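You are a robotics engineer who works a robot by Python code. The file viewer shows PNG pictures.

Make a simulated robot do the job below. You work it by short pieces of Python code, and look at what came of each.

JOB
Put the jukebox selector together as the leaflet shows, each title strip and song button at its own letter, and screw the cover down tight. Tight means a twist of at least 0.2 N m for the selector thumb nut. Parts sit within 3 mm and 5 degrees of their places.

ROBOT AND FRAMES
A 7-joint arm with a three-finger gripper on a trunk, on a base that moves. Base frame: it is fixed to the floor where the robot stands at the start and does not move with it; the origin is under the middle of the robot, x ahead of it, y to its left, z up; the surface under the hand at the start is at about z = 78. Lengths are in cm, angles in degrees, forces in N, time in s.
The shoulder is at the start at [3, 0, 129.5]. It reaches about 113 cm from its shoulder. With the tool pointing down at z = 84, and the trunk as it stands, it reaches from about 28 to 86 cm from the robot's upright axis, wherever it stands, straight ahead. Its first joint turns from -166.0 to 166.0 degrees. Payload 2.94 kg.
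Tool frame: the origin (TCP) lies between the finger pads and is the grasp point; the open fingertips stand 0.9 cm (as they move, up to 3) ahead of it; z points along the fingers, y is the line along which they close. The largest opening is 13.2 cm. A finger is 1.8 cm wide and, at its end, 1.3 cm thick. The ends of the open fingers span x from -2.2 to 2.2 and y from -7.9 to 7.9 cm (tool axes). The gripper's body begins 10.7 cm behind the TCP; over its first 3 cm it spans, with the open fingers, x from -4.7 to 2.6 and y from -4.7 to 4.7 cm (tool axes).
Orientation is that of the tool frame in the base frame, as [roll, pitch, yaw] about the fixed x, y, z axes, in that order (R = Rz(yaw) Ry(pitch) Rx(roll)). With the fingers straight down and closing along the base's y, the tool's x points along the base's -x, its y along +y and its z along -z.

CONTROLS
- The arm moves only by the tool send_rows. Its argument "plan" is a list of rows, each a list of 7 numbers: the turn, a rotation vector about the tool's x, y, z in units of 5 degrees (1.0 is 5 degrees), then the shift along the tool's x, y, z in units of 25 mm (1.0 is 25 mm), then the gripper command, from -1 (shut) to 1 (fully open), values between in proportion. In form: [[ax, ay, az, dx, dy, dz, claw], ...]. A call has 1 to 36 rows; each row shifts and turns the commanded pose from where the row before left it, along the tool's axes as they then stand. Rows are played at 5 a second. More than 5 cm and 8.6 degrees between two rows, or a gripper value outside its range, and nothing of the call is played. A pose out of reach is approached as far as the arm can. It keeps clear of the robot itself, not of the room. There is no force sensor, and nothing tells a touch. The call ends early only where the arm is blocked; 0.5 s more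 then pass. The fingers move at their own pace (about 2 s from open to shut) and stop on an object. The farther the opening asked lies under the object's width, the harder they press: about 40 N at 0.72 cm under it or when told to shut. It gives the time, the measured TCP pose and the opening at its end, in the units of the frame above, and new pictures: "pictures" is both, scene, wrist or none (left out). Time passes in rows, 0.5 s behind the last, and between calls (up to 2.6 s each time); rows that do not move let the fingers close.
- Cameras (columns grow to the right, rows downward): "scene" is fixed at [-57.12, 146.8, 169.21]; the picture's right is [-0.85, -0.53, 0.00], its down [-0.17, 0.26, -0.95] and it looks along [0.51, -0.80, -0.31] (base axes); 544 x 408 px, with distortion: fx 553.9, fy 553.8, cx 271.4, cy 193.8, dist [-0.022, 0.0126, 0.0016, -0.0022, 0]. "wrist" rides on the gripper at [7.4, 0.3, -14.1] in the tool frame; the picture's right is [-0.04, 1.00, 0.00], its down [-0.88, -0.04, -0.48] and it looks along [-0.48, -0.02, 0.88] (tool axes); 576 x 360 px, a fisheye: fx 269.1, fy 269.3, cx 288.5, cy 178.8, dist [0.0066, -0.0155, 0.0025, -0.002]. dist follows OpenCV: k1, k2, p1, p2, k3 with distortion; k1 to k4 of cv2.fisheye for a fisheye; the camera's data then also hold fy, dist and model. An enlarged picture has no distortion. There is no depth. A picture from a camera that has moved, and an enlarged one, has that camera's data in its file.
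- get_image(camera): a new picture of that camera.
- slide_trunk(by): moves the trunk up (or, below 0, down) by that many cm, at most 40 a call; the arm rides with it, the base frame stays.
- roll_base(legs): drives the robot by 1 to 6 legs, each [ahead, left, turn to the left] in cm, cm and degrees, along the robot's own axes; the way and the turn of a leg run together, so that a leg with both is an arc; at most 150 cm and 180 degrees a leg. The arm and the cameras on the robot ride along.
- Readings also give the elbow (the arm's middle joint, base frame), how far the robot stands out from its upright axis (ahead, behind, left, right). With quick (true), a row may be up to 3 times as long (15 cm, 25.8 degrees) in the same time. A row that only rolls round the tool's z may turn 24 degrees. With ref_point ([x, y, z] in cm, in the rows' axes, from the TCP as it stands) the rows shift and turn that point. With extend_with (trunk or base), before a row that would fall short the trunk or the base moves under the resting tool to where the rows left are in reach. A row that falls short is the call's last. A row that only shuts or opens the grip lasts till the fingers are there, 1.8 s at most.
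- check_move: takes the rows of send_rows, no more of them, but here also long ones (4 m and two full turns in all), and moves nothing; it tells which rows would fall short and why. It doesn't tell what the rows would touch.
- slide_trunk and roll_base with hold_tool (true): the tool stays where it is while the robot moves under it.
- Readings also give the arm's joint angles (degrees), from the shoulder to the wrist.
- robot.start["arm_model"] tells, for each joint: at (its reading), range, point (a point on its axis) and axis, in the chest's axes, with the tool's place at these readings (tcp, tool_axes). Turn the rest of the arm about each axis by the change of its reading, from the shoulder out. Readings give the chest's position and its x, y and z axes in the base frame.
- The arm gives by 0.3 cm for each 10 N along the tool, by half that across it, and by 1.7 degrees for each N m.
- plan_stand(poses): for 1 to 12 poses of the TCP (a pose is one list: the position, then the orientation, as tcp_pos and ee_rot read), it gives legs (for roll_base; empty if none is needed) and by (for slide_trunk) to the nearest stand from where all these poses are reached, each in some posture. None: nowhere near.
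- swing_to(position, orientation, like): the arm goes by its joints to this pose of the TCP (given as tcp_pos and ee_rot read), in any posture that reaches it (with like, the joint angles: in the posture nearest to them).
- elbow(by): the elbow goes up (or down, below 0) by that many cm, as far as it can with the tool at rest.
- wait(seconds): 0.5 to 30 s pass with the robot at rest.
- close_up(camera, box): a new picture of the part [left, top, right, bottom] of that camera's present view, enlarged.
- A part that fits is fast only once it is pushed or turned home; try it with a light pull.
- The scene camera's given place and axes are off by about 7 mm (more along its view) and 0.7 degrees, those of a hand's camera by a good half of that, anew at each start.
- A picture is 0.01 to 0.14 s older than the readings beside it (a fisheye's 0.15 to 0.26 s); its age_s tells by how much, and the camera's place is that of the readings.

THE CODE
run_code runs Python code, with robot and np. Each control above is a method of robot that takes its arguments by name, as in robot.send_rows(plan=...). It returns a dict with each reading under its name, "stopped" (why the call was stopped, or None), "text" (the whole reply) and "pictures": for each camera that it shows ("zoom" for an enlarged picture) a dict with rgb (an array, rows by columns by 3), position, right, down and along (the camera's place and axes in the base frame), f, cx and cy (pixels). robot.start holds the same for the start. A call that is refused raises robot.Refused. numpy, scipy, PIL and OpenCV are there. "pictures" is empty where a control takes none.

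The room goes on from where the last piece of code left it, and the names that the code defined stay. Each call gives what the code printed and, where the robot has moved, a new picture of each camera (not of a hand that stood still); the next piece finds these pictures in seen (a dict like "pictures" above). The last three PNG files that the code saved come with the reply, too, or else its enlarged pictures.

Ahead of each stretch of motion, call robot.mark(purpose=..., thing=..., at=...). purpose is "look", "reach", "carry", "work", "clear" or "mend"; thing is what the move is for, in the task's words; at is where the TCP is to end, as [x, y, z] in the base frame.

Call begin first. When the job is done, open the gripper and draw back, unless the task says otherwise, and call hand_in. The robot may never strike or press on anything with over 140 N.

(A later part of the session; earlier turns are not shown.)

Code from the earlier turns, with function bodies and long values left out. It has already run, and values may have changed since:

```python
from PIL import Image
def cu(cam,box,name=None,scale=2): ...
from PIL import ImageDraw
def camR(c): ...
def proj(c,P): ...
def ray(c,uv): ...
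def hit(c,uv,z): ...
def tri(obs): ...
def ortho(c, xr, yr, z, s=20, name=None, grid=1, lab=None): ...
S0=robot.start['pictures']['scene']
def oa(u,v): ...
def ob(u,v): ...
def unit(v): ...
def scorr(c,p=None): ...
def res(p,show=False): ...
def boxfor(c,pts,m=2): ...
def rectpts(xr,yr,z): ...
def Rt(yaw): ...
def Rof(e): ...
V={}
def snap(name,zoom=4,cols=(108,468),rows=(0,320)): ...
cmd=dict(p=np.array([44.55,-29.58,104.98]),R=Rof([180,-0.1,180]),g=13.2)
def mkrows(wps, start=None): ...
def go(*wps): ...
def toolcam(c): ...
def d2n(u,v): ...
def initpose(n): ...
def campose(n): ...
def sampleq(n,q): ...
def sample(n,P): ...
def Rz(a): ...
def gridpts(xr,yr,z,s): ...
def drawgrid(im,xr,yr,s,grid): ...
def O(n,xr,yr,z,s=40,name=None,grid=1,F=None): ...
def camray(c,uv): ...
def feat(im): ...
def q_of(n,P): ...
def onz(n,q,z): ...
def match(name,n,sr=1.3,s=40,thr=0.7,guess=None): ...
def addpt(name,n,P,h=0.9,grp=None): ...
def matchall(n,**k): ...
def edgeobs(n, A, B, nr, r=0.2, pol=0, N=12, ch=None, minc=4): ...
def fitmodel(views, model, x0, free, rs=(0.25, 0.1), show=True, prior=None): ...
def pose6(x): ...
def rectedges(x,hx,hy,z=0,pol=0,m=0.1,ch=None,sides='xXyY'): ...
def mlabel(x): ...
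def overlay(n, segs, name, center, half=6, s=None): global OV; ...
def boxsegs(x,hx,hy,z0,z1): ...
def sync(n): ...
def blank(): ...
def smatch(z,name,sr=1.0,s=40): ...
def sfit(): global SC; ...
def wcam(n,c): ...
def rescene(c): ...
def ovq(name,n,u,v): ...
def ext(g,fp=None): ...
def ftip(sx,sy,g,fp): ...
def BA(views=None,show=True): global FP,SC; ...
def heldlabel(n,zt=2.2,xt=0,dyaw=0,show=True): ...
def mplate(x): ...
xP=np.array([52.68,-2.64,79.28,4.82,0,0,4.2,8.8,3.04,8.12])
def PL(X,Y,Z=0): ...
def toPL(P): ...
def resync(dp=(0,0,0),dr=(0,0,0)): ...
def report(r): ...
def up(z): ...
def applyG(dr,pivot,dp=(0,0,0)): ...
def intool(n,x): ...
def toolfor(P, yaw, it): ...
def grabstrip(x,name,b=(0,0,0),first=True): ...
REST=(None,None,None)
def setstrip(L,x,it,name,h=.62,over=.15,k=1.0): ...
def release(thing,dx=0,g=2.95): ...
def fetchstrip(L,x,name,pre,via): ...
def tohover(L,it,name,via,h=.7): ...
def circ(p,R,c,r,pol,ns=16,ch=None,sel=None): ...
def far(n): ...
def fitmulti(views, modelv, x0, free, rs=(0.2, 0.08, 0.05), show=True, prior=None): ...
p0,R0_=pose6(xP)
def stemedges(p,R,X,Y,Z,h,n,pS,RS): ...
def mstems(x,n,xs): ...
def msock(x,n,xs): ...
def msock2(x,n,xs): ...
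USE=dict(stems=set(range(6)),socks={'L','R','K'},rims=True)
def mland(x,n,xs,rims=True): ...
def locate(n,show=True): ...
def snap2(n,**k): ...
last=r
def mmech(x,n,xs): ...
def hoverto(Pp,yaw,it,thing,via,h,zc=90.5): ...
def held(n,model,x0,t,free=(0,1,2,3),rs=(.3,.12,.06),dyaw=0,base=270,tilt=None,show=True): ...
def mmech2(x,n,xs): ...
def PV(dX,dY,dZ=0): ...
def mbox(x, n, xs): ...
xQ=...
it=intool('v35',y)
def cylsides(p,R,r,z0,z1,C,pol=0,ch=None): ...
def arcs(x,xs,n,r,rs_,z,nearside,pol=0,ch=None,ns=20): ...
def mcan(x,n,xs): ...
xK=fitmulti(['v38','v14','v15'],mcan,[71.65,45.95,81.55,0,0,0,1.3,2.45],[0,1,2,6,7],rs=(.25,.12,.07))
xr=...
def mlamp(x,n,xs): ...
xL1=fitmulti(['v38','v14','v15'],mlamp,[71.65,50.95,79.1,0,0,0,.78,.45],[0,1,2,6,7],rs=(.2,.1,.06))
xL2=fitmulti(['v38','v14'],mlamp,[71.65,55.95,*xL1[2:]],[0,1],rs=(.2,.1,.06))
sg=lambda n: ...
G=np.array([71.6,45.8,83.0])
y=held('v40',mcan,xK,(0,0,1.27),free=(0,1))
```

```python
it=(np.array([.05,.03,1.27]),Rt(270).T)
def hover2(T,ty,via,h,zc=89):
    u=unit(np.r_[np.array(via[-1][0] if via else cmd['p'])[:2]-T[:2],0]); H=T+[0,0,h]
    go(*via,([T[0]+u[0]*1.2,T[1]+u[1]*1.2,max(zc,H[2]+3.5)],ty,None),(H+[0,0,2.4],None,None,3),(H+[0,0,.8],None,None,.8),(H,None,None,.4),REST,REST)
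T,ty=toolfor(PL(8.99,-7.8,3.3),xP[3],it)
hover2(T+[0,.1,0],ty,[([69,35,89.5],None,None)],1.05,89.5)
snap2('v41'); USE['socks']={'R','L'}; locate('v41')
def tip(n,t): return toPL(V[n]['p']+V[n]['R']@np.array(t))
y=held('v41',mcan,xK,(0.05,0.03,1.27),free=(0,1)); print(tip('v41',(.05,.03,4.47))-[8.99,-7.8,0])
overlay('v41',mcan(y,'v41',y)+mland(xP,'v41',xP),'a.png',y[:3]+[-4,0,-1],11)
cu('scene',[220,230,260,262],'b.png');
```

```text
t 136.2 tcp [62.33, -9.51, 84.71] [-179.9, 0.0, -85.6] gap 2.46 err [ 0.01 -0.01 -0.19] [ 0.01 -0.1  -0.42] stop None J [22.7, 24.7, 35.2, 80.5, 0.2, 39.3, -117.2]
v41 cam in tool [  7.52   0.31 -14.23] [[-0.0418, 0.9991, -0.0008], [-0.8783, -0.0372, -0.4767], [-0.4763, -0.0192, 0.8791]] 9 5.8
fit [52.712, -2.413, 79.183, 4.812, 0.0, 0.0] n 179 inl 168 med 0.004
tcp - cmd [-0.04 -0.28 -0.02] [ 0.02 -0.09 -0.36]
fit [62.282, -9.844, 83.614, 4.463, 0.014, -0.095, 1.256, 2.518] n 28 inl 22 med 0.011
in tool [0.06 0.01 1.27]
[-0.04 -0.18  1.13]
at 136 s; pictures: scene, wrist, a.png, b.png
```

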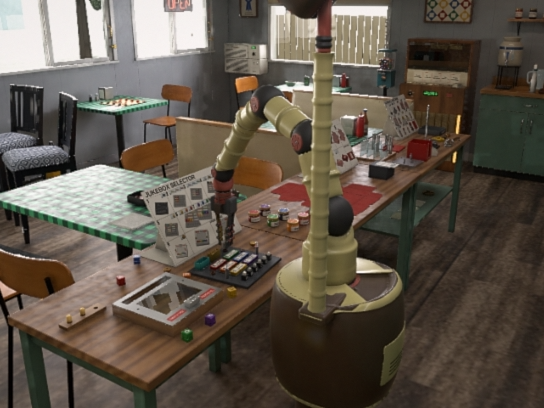

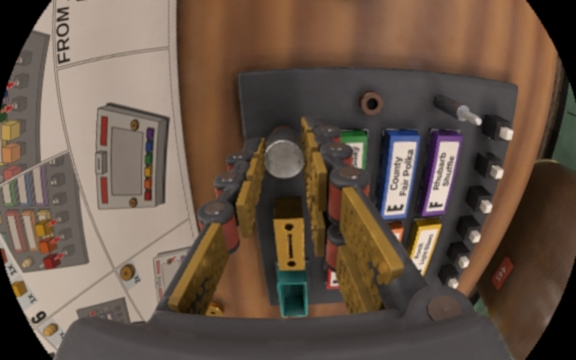

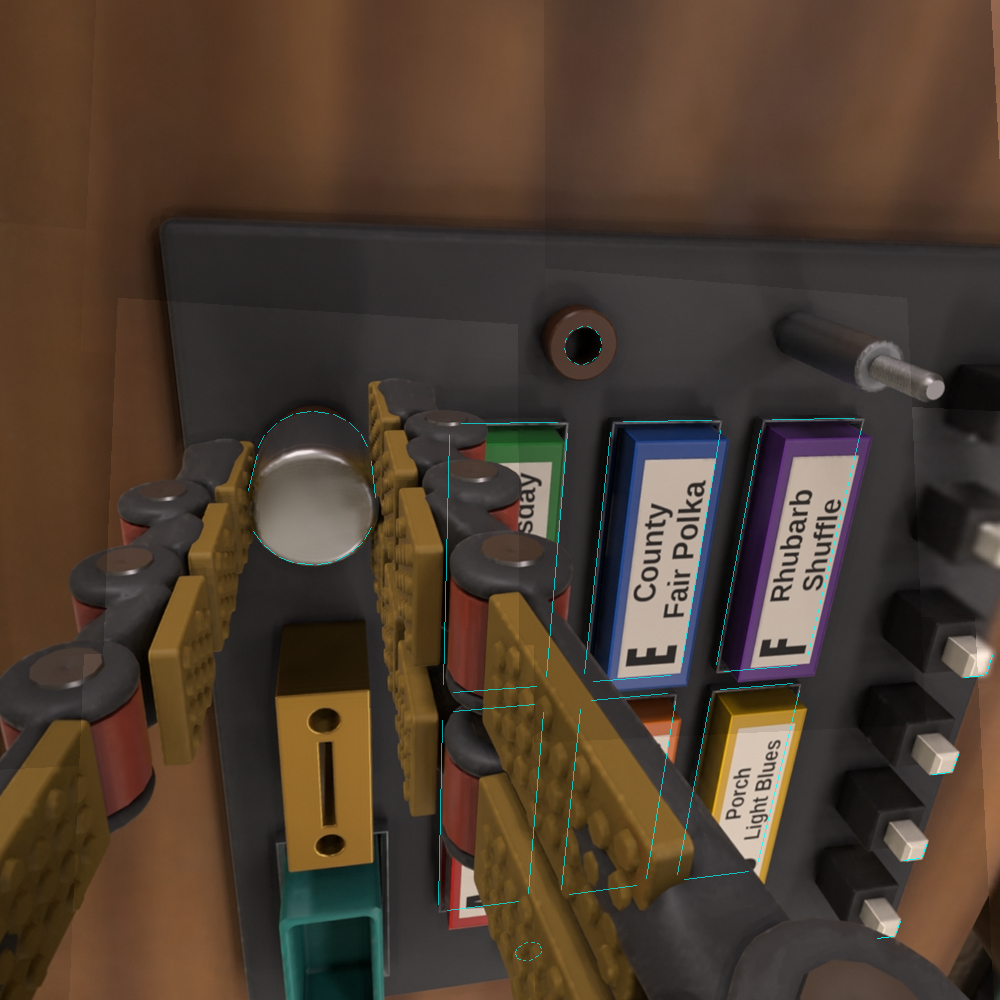

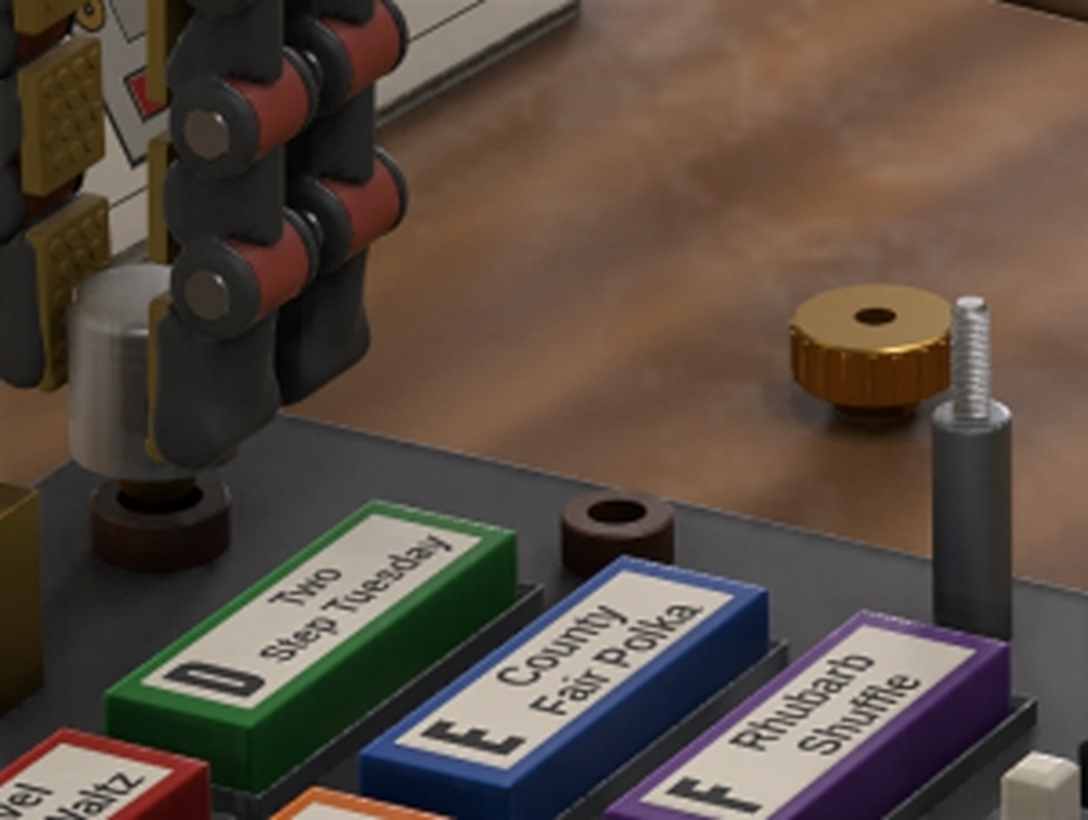

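```python
def sview(center,half,segs,name,off=(0,0)):
    S=scorr(S0); u,v=proj(S,center); hp=half*2.9
    z=rescene(cu('scene',[u-hp*1.4,v-hp*1.05,u+hp*1.4,v+hp*1.05]))
    I=Image.fromarray(z['rgb']); k=2.2; I=I.resize((int(I.width*k),int(I.height*k)),Image.BICUBIC)
    a=np.asarray(I).astype(float); a=255*(a/255)**.7; I=Image.fromarray(a.astype(np.uint8)); d=ImageDraw.Draw(I,'RGBA')
    for e in segs:
        q=(proj(z,np.array([e[0],e[1]]))+.5)*k-.5+off; d.line([tuple(q[0]),tuple(q[1])],fill=(0,255,255,200))
    I.save(name); return z
def tcirc(n,c,r): 
    v=V[n]; return circ(v['p'],v['R'],c,r,0,24)
sg=circ(p0,R0_,(8.99,-7.8,.8),1.05,0,24)+circ(p0,R0_,(8.99,-7.8,0),1.05,0,24)+circ(p0,R0_,(2.6,-10.5,.8),.85,0,24)+tcirc('v41',(.05,.03,4.47),.5)+tcirc('v41',(.05,.03,3.77),1.3)+tcirc('v41',(.05,.03,1.27),1.3)
sview(PL(7,-8.5,1.5),4,sg,'a.png');
overlay('v41',[],'b.png',y[:3],3)
```

```text
at 136 s; pictures: a.png, b.png
```

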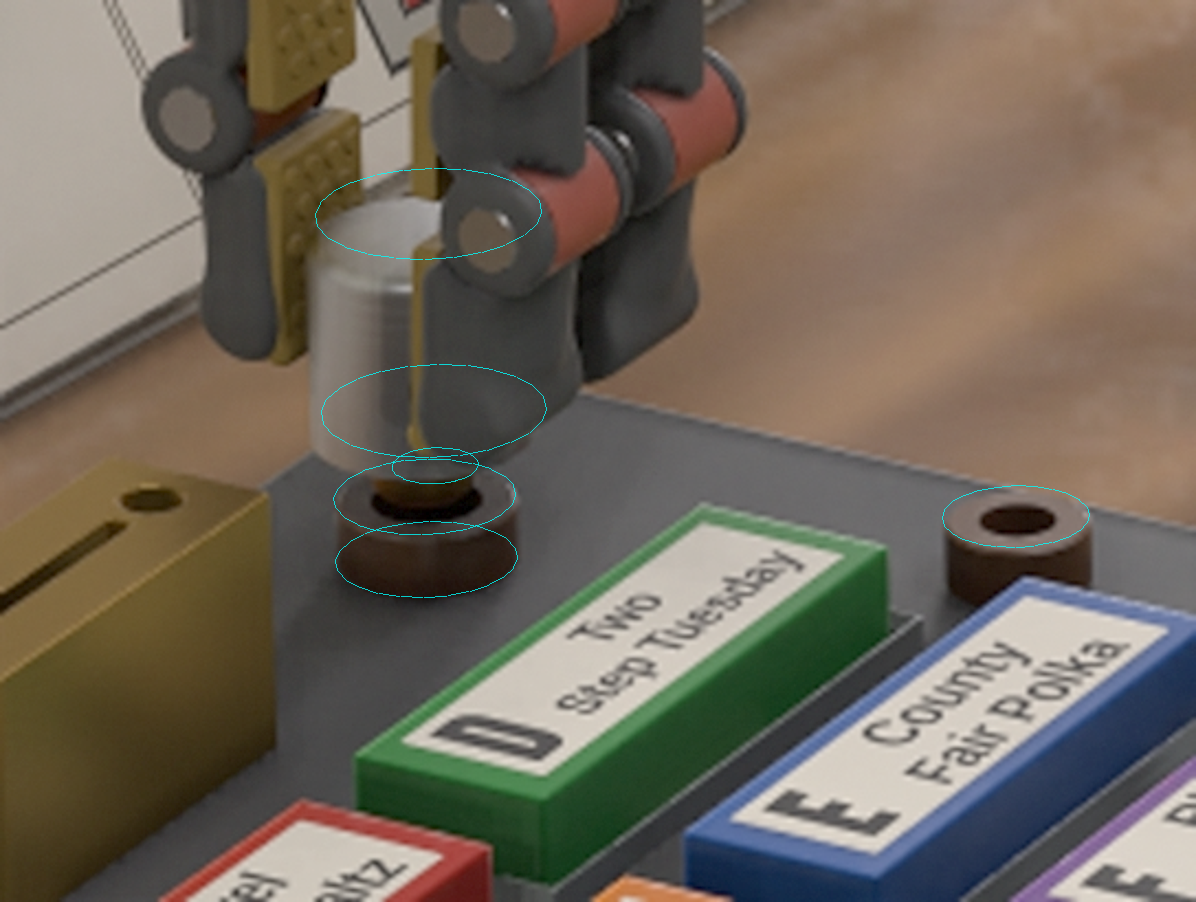

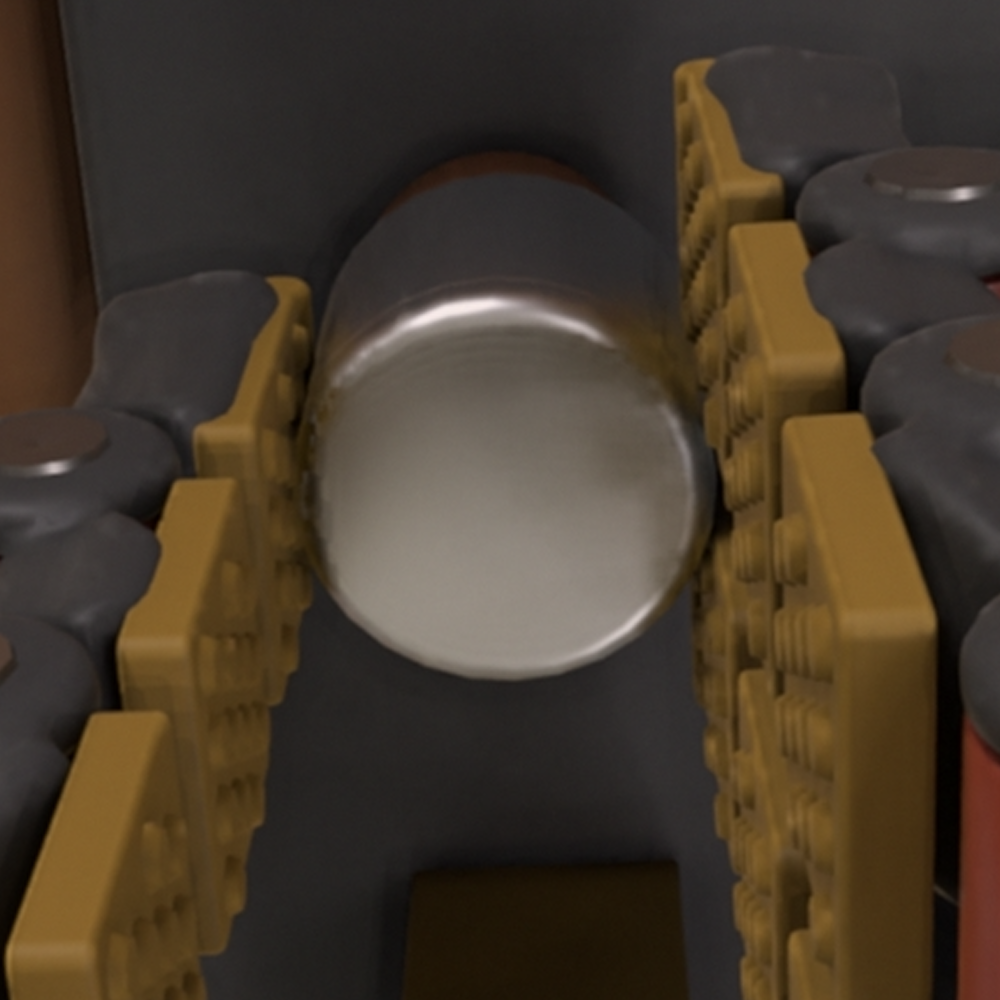

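```python
p=cmd['p'].copy()
go((p+PV(.02,.02,-.9),None,None,.25),REST)
snap2('v42'); locate('v42'); print(tip('v42',(-.07,.02,4.05))-[8.99,-7.8,0.8])
sview(PL(7,-8.5,1.5),4,[],'a.png');
```

```text
t 137.5 tcp [62.29, -9.63, 84.22] [179.8, 0.0, -85.7] gap 2.46 err [-0.05 -0.15  0.22] [-0.02  0.2  -0.52] stop None J [22.7, 25.6, 35.3, 79.9, 0.1, 39.1, -117.1]
v42 cam in tool [  7.57   0.23 -14.02] [[-0.0421, 0.9991, 0.0004], [-0.8789, -0.0369, -0.4756], [-0.4752, -0.0204, 0.8797]] 9 5.2
fit [52.657, -2.654, 79.189, 4.702, 0.0, 0.0] n 174 inl 165 med 0.004
tcp - cmd [ 0.03 -0.19  0.28] [-0.04  0.17 -0.36]
[0.04 0.04 0.15]
at 138 s; pictures: scene, wrist, a.png
```

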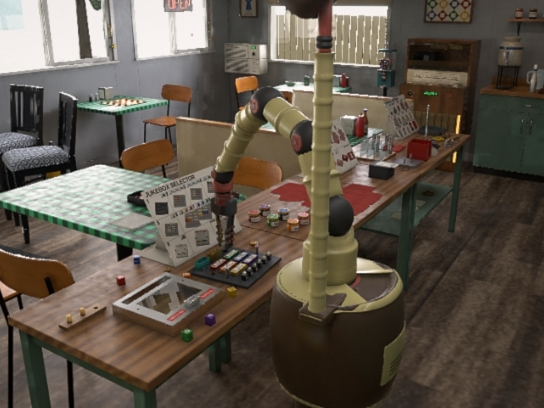

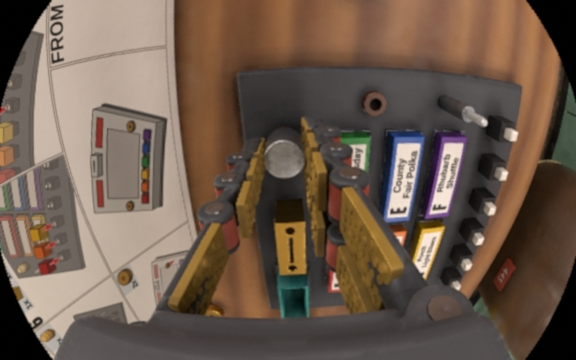

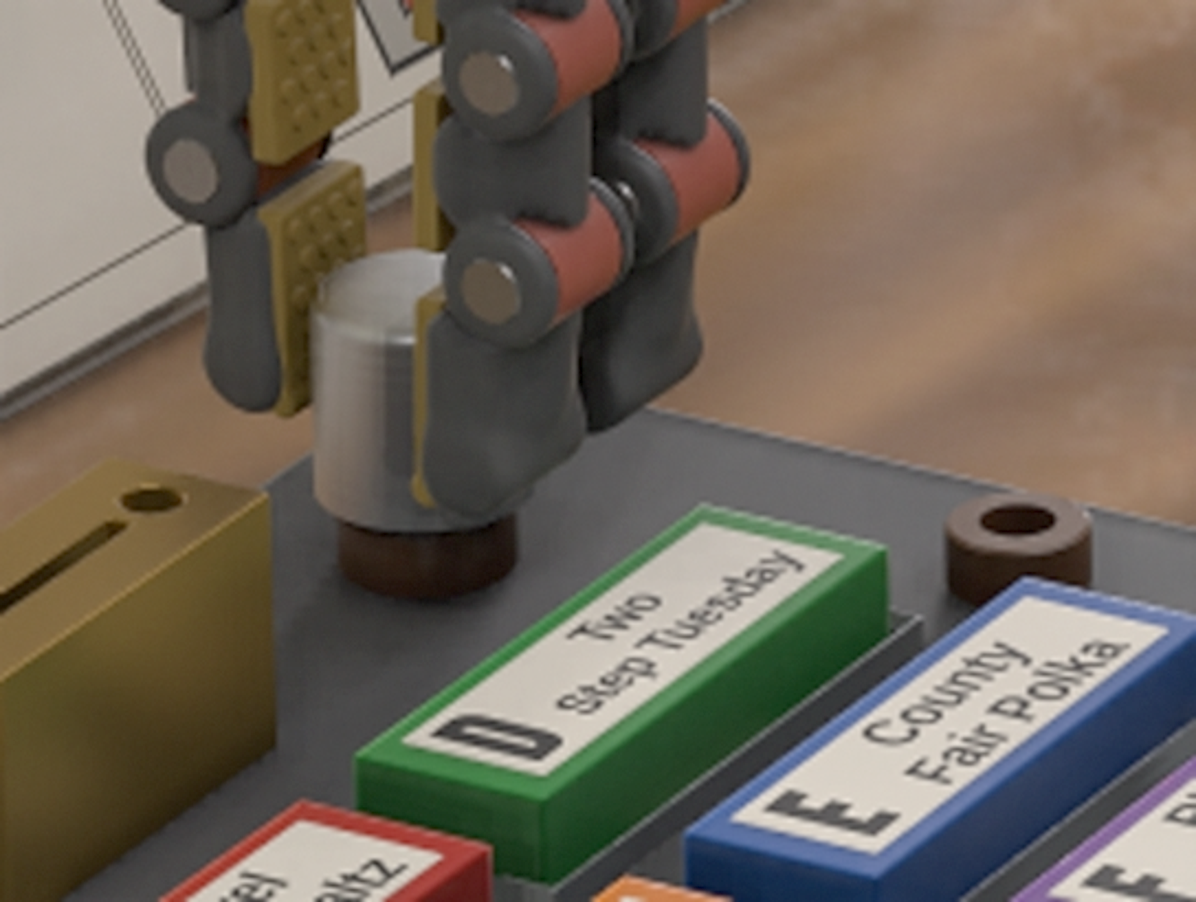

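```python
robot.mark(purpose='work',thing='metal can',at=up(84.0))
p=cmd['p'].copy()
go((p+[0,0,-.45],None,None,.25),REST)
snap2('v43'); locate('v43'); print(tip('v43',(-.07,.02,4.05))-[8.99,-7.8,0.8])
y=held('v43',mcan,xK,(0.05,0.03,1.27),free=(0,1))
sview(PL(7,-8.5,1.5),4,[],'a.png');
```

```text
t 138.2 tcp [62.21, -9.54, 84.1] [179.9, -0.1, -85.6] gap 2.53 err [-0.13 -0.06  0.55] [-0.11  0.09 -0.42] stop None J [22.6, 25.7, 35.4, 79.9, -0.2, 38.8, -116.8]
v43 cam in tool [  7.5    0.18 -13.92] [[-0.0423, 0.9991, 0.001], [-0.8796, -0.0367, -0.4744], [-0.4739, -0.021, 0.8803]] 9 5.3
fit [52.581, -2.57, 79.228, 4.866, 0.0, 0.0] n 184 inl 164 med 0.007
tcp - cmd [ 0.03 -0.19  0.51] [-0.17  0.04 -0.42]
[ 0.05  0.03 -0.07]
fit [62.362, -9.736, 82.793, 4.396, -0.162, 0.055, 1.256, 2.518] n 29 inl 24 med 0.012
in tool [0.06 0.01 1.27]
at 138 s; pictures: scene, wrist, a.png
```

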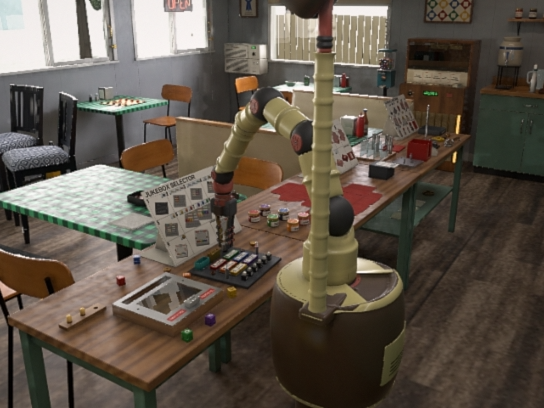

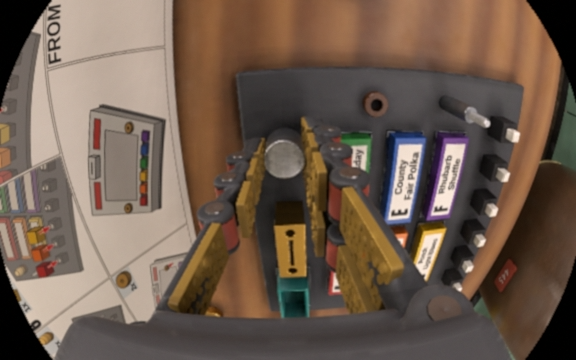

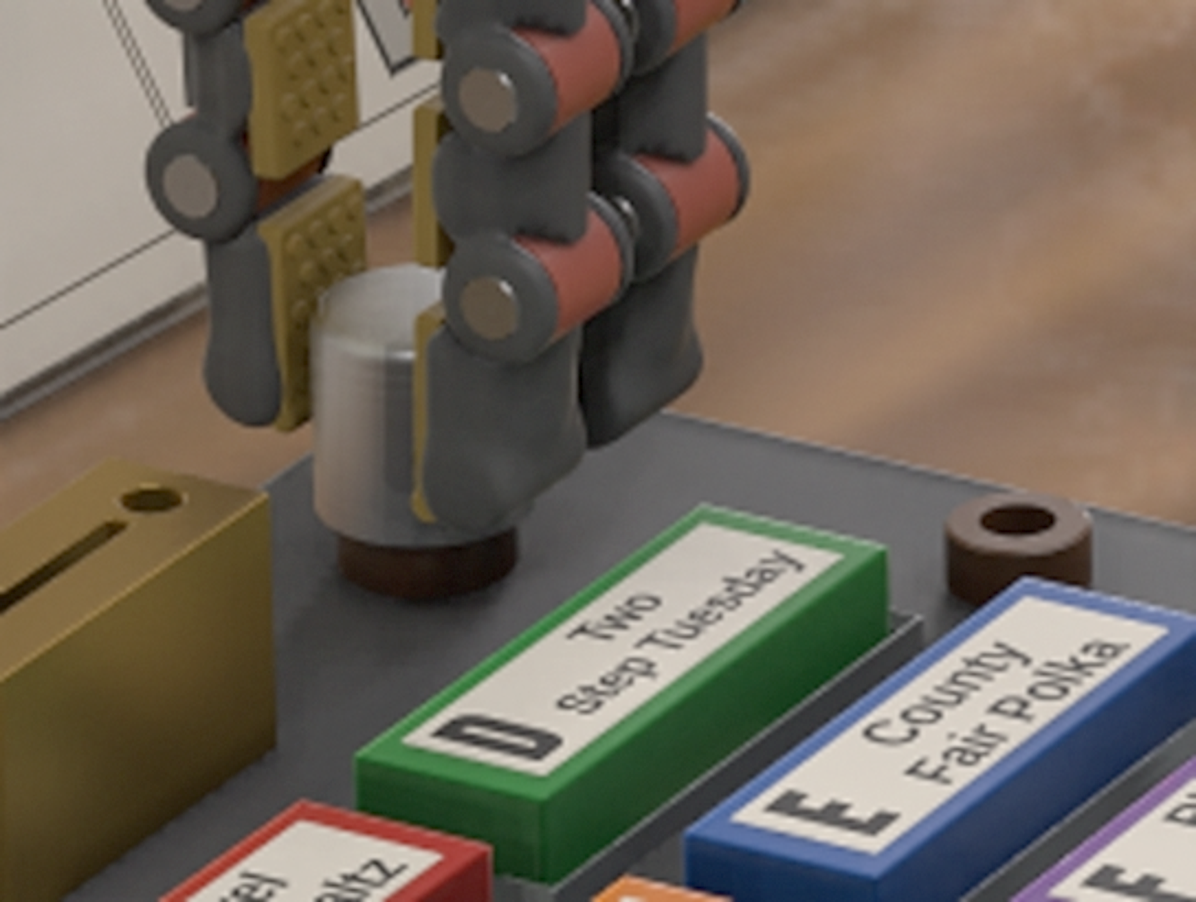

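```python
p=cmd['p'].copy()
go((p+[0,0,.72],None,None,.4),REST,REST)
snap2('v44'); locate('v44'); print(tip('v44',(-.07,.02,4.05))-[8.99,-7.8,0.8])
y=held('v44',mcan,xK,(0.05,0.03,1.27),free=(0,1))
sview(PL(7,-8.5,1.5),4,[],'a.png');
```

```text
t 139.1 tcp [62.2, -9.54, 84.11] [180.0, -0.1, -85.6] gap 2.46 err [-0.14 -0.06 -0.16] [-0.1  -0.01 -0.42] stop None J [22.6, 25.2, 35.6, 80.5, -0.1, 38.4, -116.9]
v44 cam in tool [  7.49   0.17 -13.92] [[-0.0419, 0.9991, 0.0012], [-0.8796, -0.0363, -0.4743], [-0.4738, -0.0209, 0.8804]] 9 5.2
fit [52.591, -2.567, 79.254, 4.837, 0.0, 0.0] n 184 inl 169 med 0.005
tcp - cmd [ 0.02 -0.19 -0.22] [-0.16 -0.06 -0.38]
[ 0.04  0.04 -0.08]
fit [62.35, -9.731, 82.776, 4.436, -0.167, -0.049, 1.256, 2.518] n 30 inl 25 med 0.012
in tool [0.06 0.01 1.27]
at 139 s; pictures: scene, wrist, a.png
```

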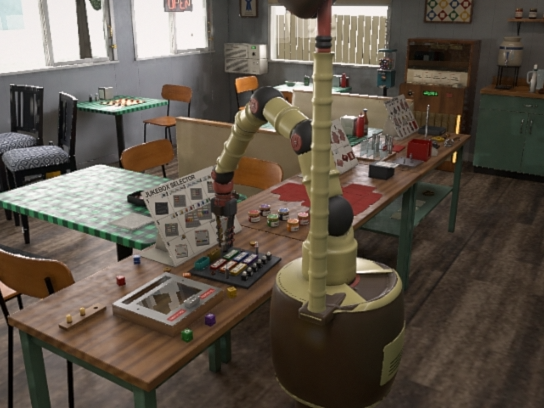

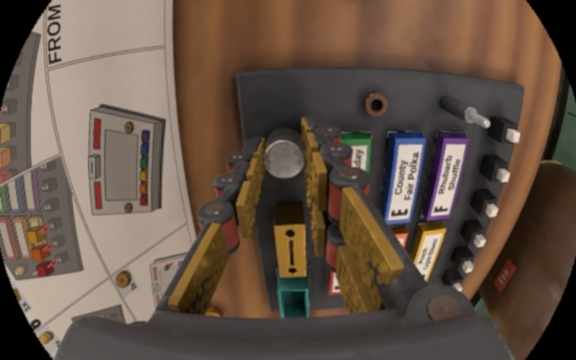

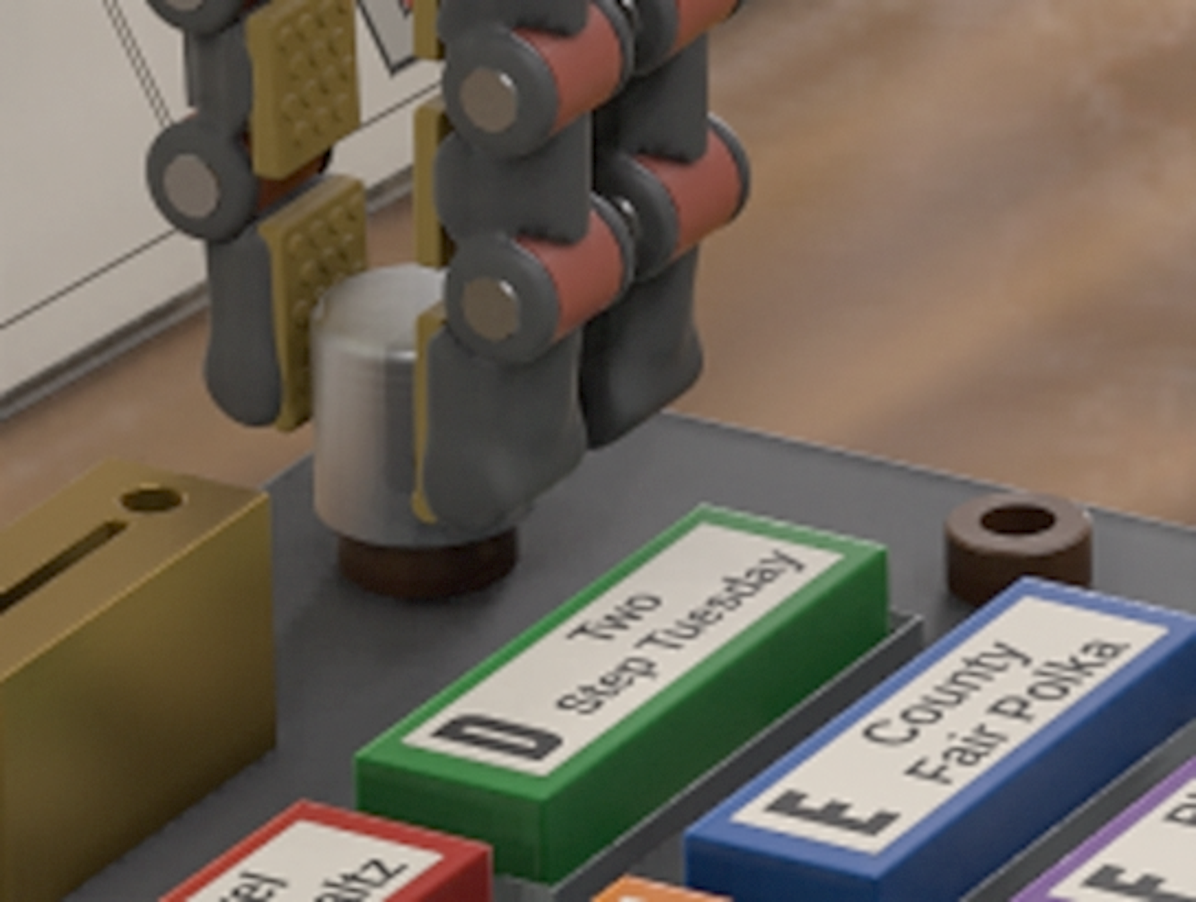

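```python
for n in ('v38','v39','v40'):
    a=fitmulti([n],mlamp,[71.62,50.9,78.95,0,0,0,.8,.55],[0,1,6,7],rs=(.2,.1,.06)); b=fitmulti([n],mlamp,[71.62,55.95,*a[2:]],[0,1],rs=(.2,.1,.06))
sview([71.6,52,80],5,circ(np.zeros(3),np.eye(3),(71.6,50.9,78.95),.8,0,24)+circ(np.zeros(3),np.eye(3),(71.6,50.9,81.45),.5,0,24)+circ(np.zeros(3),np.eye(3),(71.6,45.85,78.95),.65,0,24),'a.png');
```

```text
fit [71.607, 50.962, 78.95, 0.0, 0.0, 0.0, 0.812, 0.527] n 22 inl 21 med 0.006
fit [71.621, 56.025, 78.95, 0.0, 0.0, 0.0, 0.812, 0.527] n 22 inl 22 med 0.004
fit [71.645, 50.803, 78.95, 0.0, 0.0, 0.0, 0.807, 0.544] n 22 inl 22 med 0.007
fit [71.655, 55.832, 78.95, 0.0, 0.0, 0.0, 0.807, 0.544] n 22 inl 22 med 0.005
code53:6: RuntimeWarning: invalid value encountered in sqrt
  u=e1*c+s*e2*np.sqrt(1-c*c); E.append((p+u*r+a*z0,p+u*r+a*z1,u,pol,ch))
fit [67.592, 38.923, 78.95, 0.0, 0.0, 0.0, -3.745, 21.396] n 3 inl 2 med 0.004
fit [71.517, 56.052, 78.95, 0.0, 0.0, 0.0, -3.745, 21.396] n 7 inl 4 med 0.013
at 139 s; pictures: a.png
```

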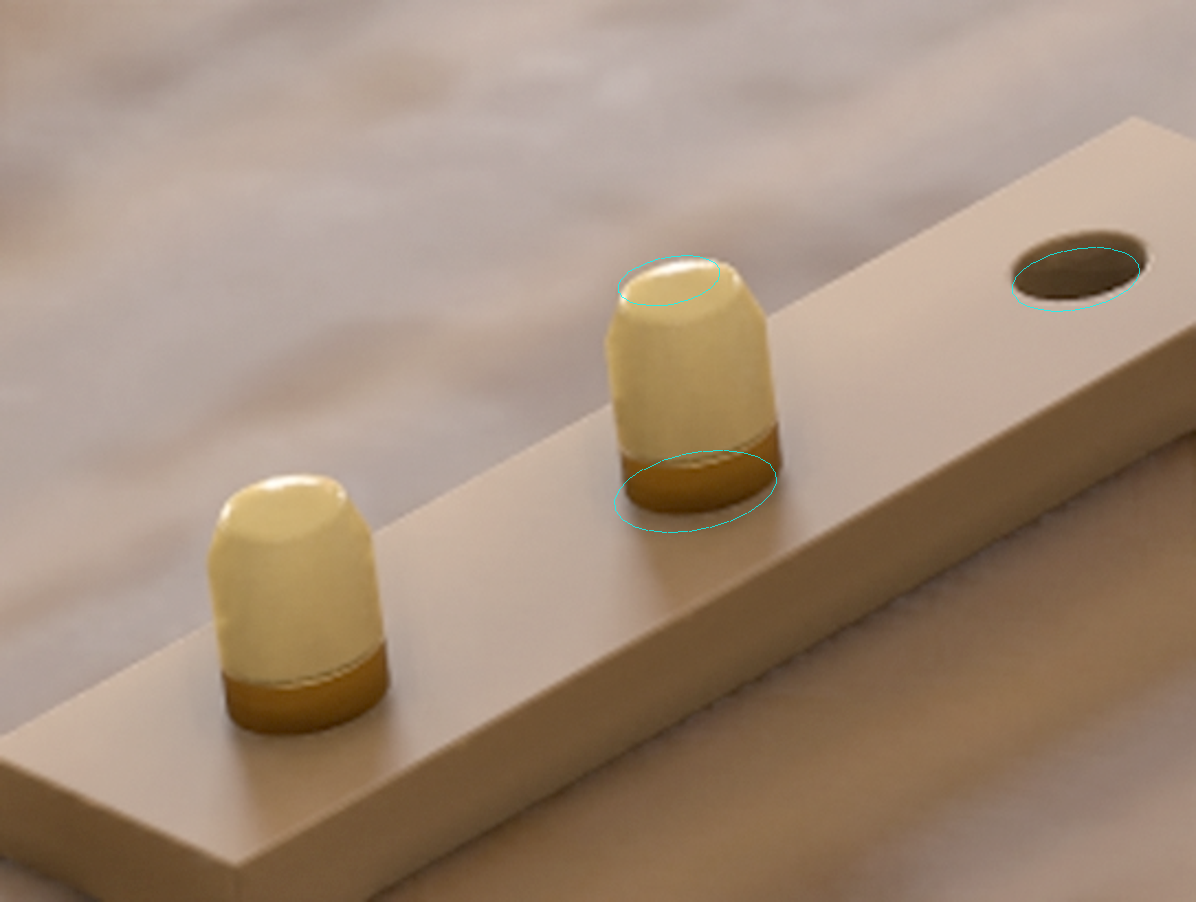

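```python
xL1=np.array([71.63,50.85,79.0,0,0,0,.8,.53]); xL2=xL1+np.r_[0.01,5.02,[0]*6]
robot.mark(purpose='clear',thing='metal can',at=up(87))
go((cmd['p']+[0,0,-.15],None,3.5),REST,(up(87),None,None,2.8))
def fetchlamp(xL,name,first):
    G=np.array([xL[0],xL[1],82.57])
    robot.mark(purpose='reach',thing='lamp',at=list(G))
    go(first,([G[0]-.3,G[1]-1.5,89.3],270,None),(G+[0,0,4],None,None,3),(G+[0,0,1.6],None,None,1.2),(G,None,None,.6),REST,(None,None,1.0))
    snap2(name); y=held(name,mlamp,xL,(0,0,3.57),free=(0,1)); overlay(name,mlamp(y,name,y),'a.png',y[:3]+[0,0,1],4)
    return y
y=fetchlamp(xL1,'v45',([62.5,-7,89.3],None,2.8))
sview([71.6,52,80],5,tcirc('v45',(0,.03,3.57),.8),'b.png');
```

```text
t 140.4 tcp [62.44, -9.49, 87.05] [180.0, -0.2, -85.1] gap 3.49 err [ 0.1  -0.01  0.05] [-0.2  -0.02  0.08] stop None J [22.6, 23.1, 34.3, 81.0, -0.1, 41.1, -117.4]
t 146.9 tcp [71.72, 51.02, 82.48] [180.0, -0.2, -89.9] gap 1.49 err [ 0.09  0.17 -0.09] [-0.2 -0.   0.1] stop None J [-29.4, 47.7, 23.7, 55.6, -0.2, 52.6, -60.4]
v45 cam in tool [  7.75   0.28 -14.04] [[-0.0424, 0.9991, 0.0008], [-0.8781, -0.0369, -0.477], [-0.4765, -0.021, 0.8789]] 9 5.3
fit [71.703, 50.799, 78.895, 0.137, -0.177, -0.042, 0.8, 0.53] n 20 inl 17 med 0.01
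in tool [0.05 0.03 3.57]
at 147 s; pictures: scene, wrist, a.png, b.png
```

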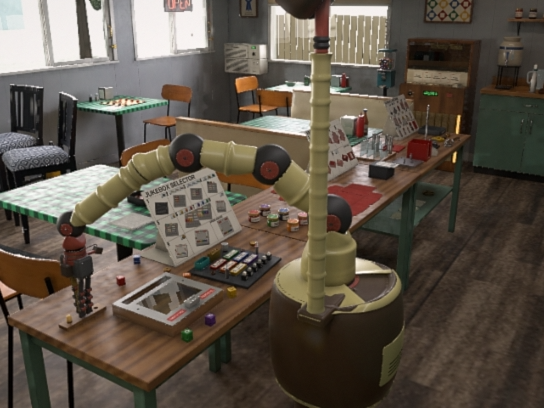

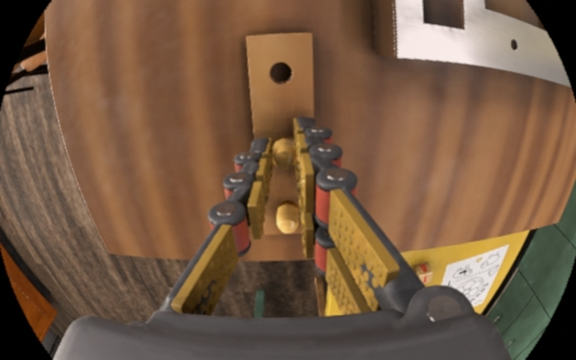

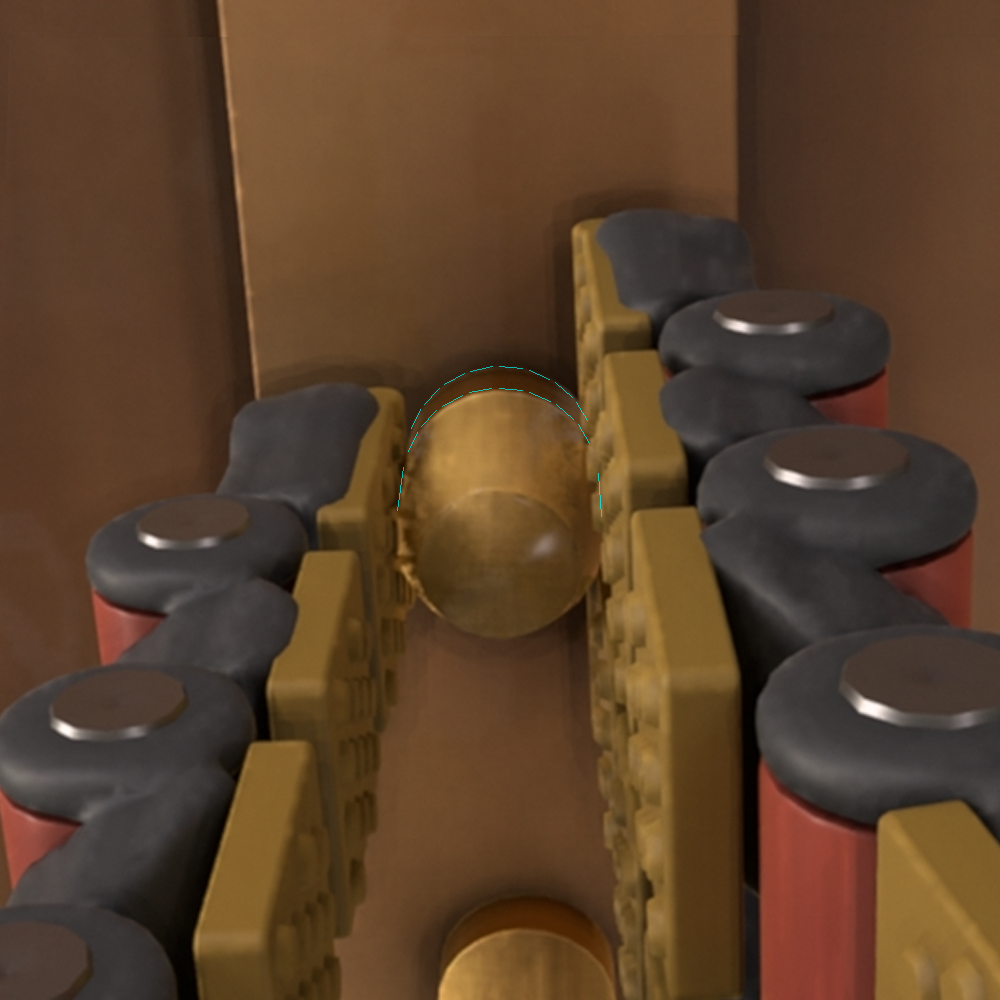

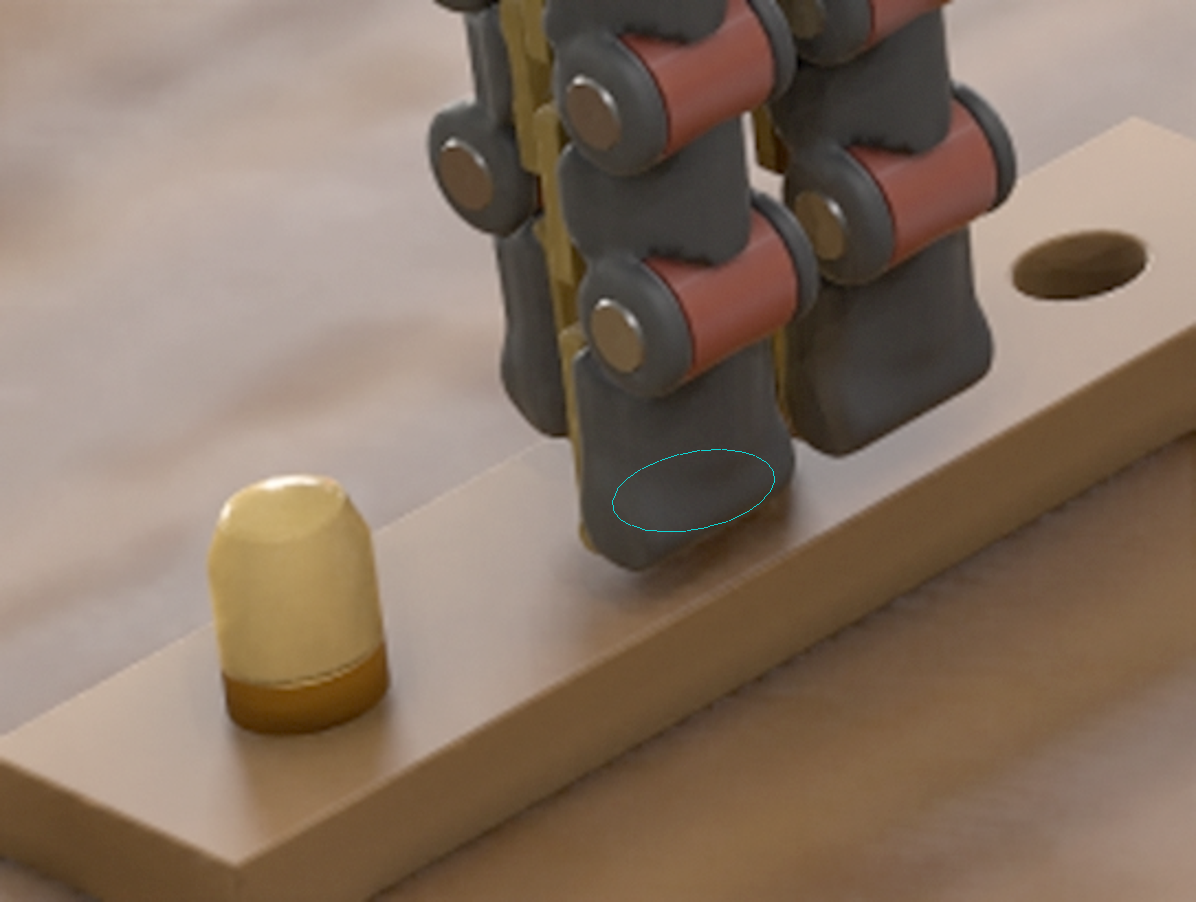

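```python
tL=np.array([-.03,.055,3.7]); it=(tL,Rt(270).T)
SR=np.array([2.6,-10.5,.8]); SL=np.array([2.6,10.5,.8])
T,ty=toolfor(PL(*SR),xP[3],it)
robot.mark(purpose='carry',thing='lamp',at=list(T))
hover2(T+[0,.2,0],ty,[(up(84),None,None,.5),(up(87.5),None,None,1.8),([69.5,46,90],None,None)],1.1,90.3)
snap2('v46'); USE['socks']={'L'}; locate('v46')
y=held('v46',mlamp,xL1,(0,.03,3.7),free=(0,1)); print(tip('v46',tL)-SR)
overlay('v46',mlamp(y,'v46',y)+mland(xP,'v46',xP),'a.png',y[:3]+[-2,3,0],10)
sview(PL(*SR)+[0,0,1],3.5,circ(p0,R0_,SR,.85,0,24)+tcirc('v46',tL,.8)+tcirc('v46',tL+[0,0,.7],.35),'b.png');
```

```text
t 153.5 tcp [56.27, -12.58, 84.88] [179.9, 0.0, -85.3] gap 1.49 err [0.06 0.13 0.  ] [-0.01  0.1  -0.12] stop None J [28.0, 19.3, 37.2, 87.0, -0.1, 36.3, -122.6]
v46 cam in tool [  7.64   0.3  -14.05] [[-0.0418, 0.9991, -0.0004], [-0.8789, -0.037, -0.4755], [-0.4751, -0.0195, 0.8797]] 9 5.7
fit [52.682, -2.51, 79.338, 4.875, 0.0, 0.0] n 157 inl 147 med 0.004
tcp - cmd [ 0.05 -0.13 -0.08] [-0.03  0.09 -0.12]
fit [56.221, -12.841, 81.103, 4.701, -0.023, 0.096, 0.8, 0.53] n 17 inl 15 med 0.011
in tool [0.   0.03 3.7 ]
[0.05 0.07 1.02]
at 153 s; pictures: scene, wrist, a.png, b.png
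```

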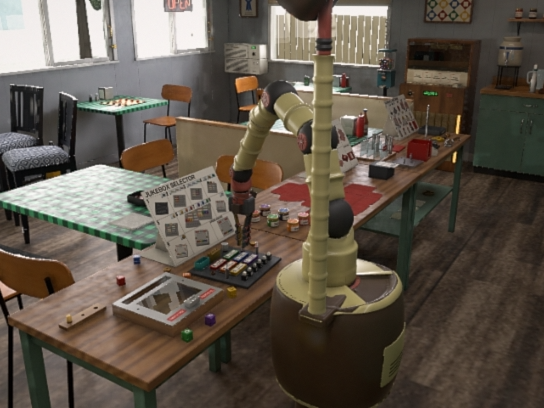

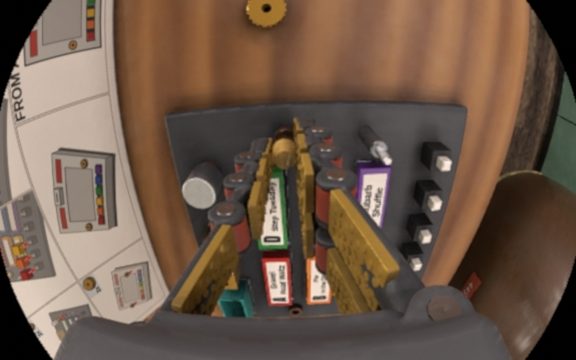

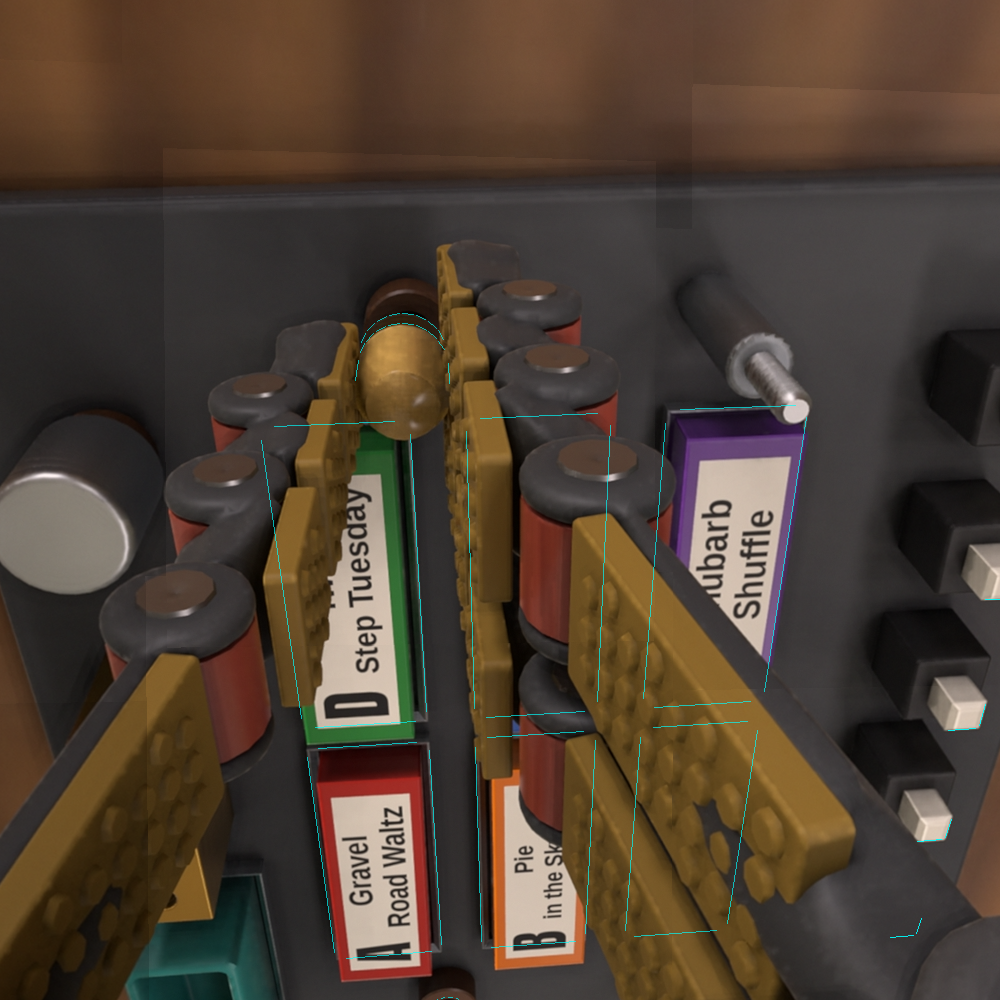

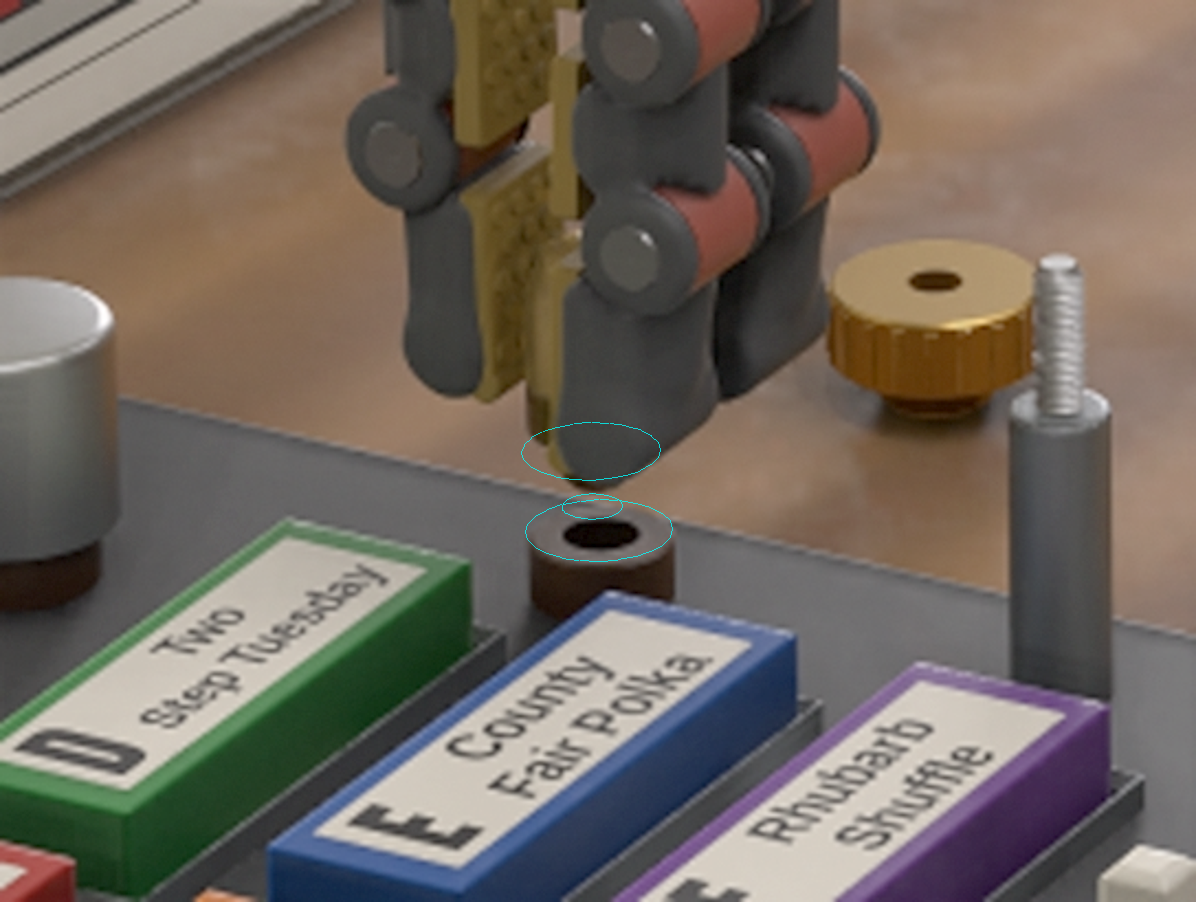

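```python
def sview(center,half,segs,name,off=(0,0)):
    S=scorr(S0); u,v=proj(S,center); hp=half*2.9
    z=rescene(cu('scene',[u-hp*1.4,v-hp*1.05,u+hp*1.4,v+hp*1.05]))
    I=Image.fromarray(z['rgb']); k=2.2; I=I.resize((int(I.width*k),int(I.height*k)),Image.BICUBIC)
    a=np.asarray(I).astype(float); a=255*(a/255)**.7; I=Image.fromarray(a.astype(np.uint8)); d=ImageDraw.Draw(I,'RGBA')
    for e in segs:
        q=(proj(z,np.array([e[0],e[1]]))+.5)*k-.5+off; d.line([tuple(q[0]),tuple(q[1])],fill=(0,255,255,200))
    I.save(name); return lambda P:(proj(z,P)+.5)*k-.5
def fsegs(n,g):
    v=V[n]; T=lambda *a:v['p']+v['R']@np.array(a); e=ext(g); h=g/2+.03
    return [(T(-.87,-h,e),T(.87,-h,e)),(T(-.87,-h,e),T(-.87,-h,e-2.4)),(T(-2.16,h,e),T(-2.16,h,e-2.4)),(T(-2.16,h,e),T(2.16,h,e))]
pj=sview(PL(*SR)+[0,0,1.5],2.2,circ(p0,R0_,SR,.85,0,24)+fsegs('v46',1.49)+tcirc('v46',(.125,.04,3.38),.8)+tcirc('v46',(.125,.04,4.05),.33),'b.png')
overlay('v46',circ(p0,R0_,SR*[1,1,0],.85,0,24)+circ(p0,R0_,SR,.85,0,24)+fsegs('v46',1.49)+tcirc('v46',(.125,.04,3.38),.8)+tcirc('v46',(.125,.04,1.1),.55),'a.png',y[:3]+[0,0,1],2.5)
```

```text
at 153 s; pictures: b.png, a.png
```

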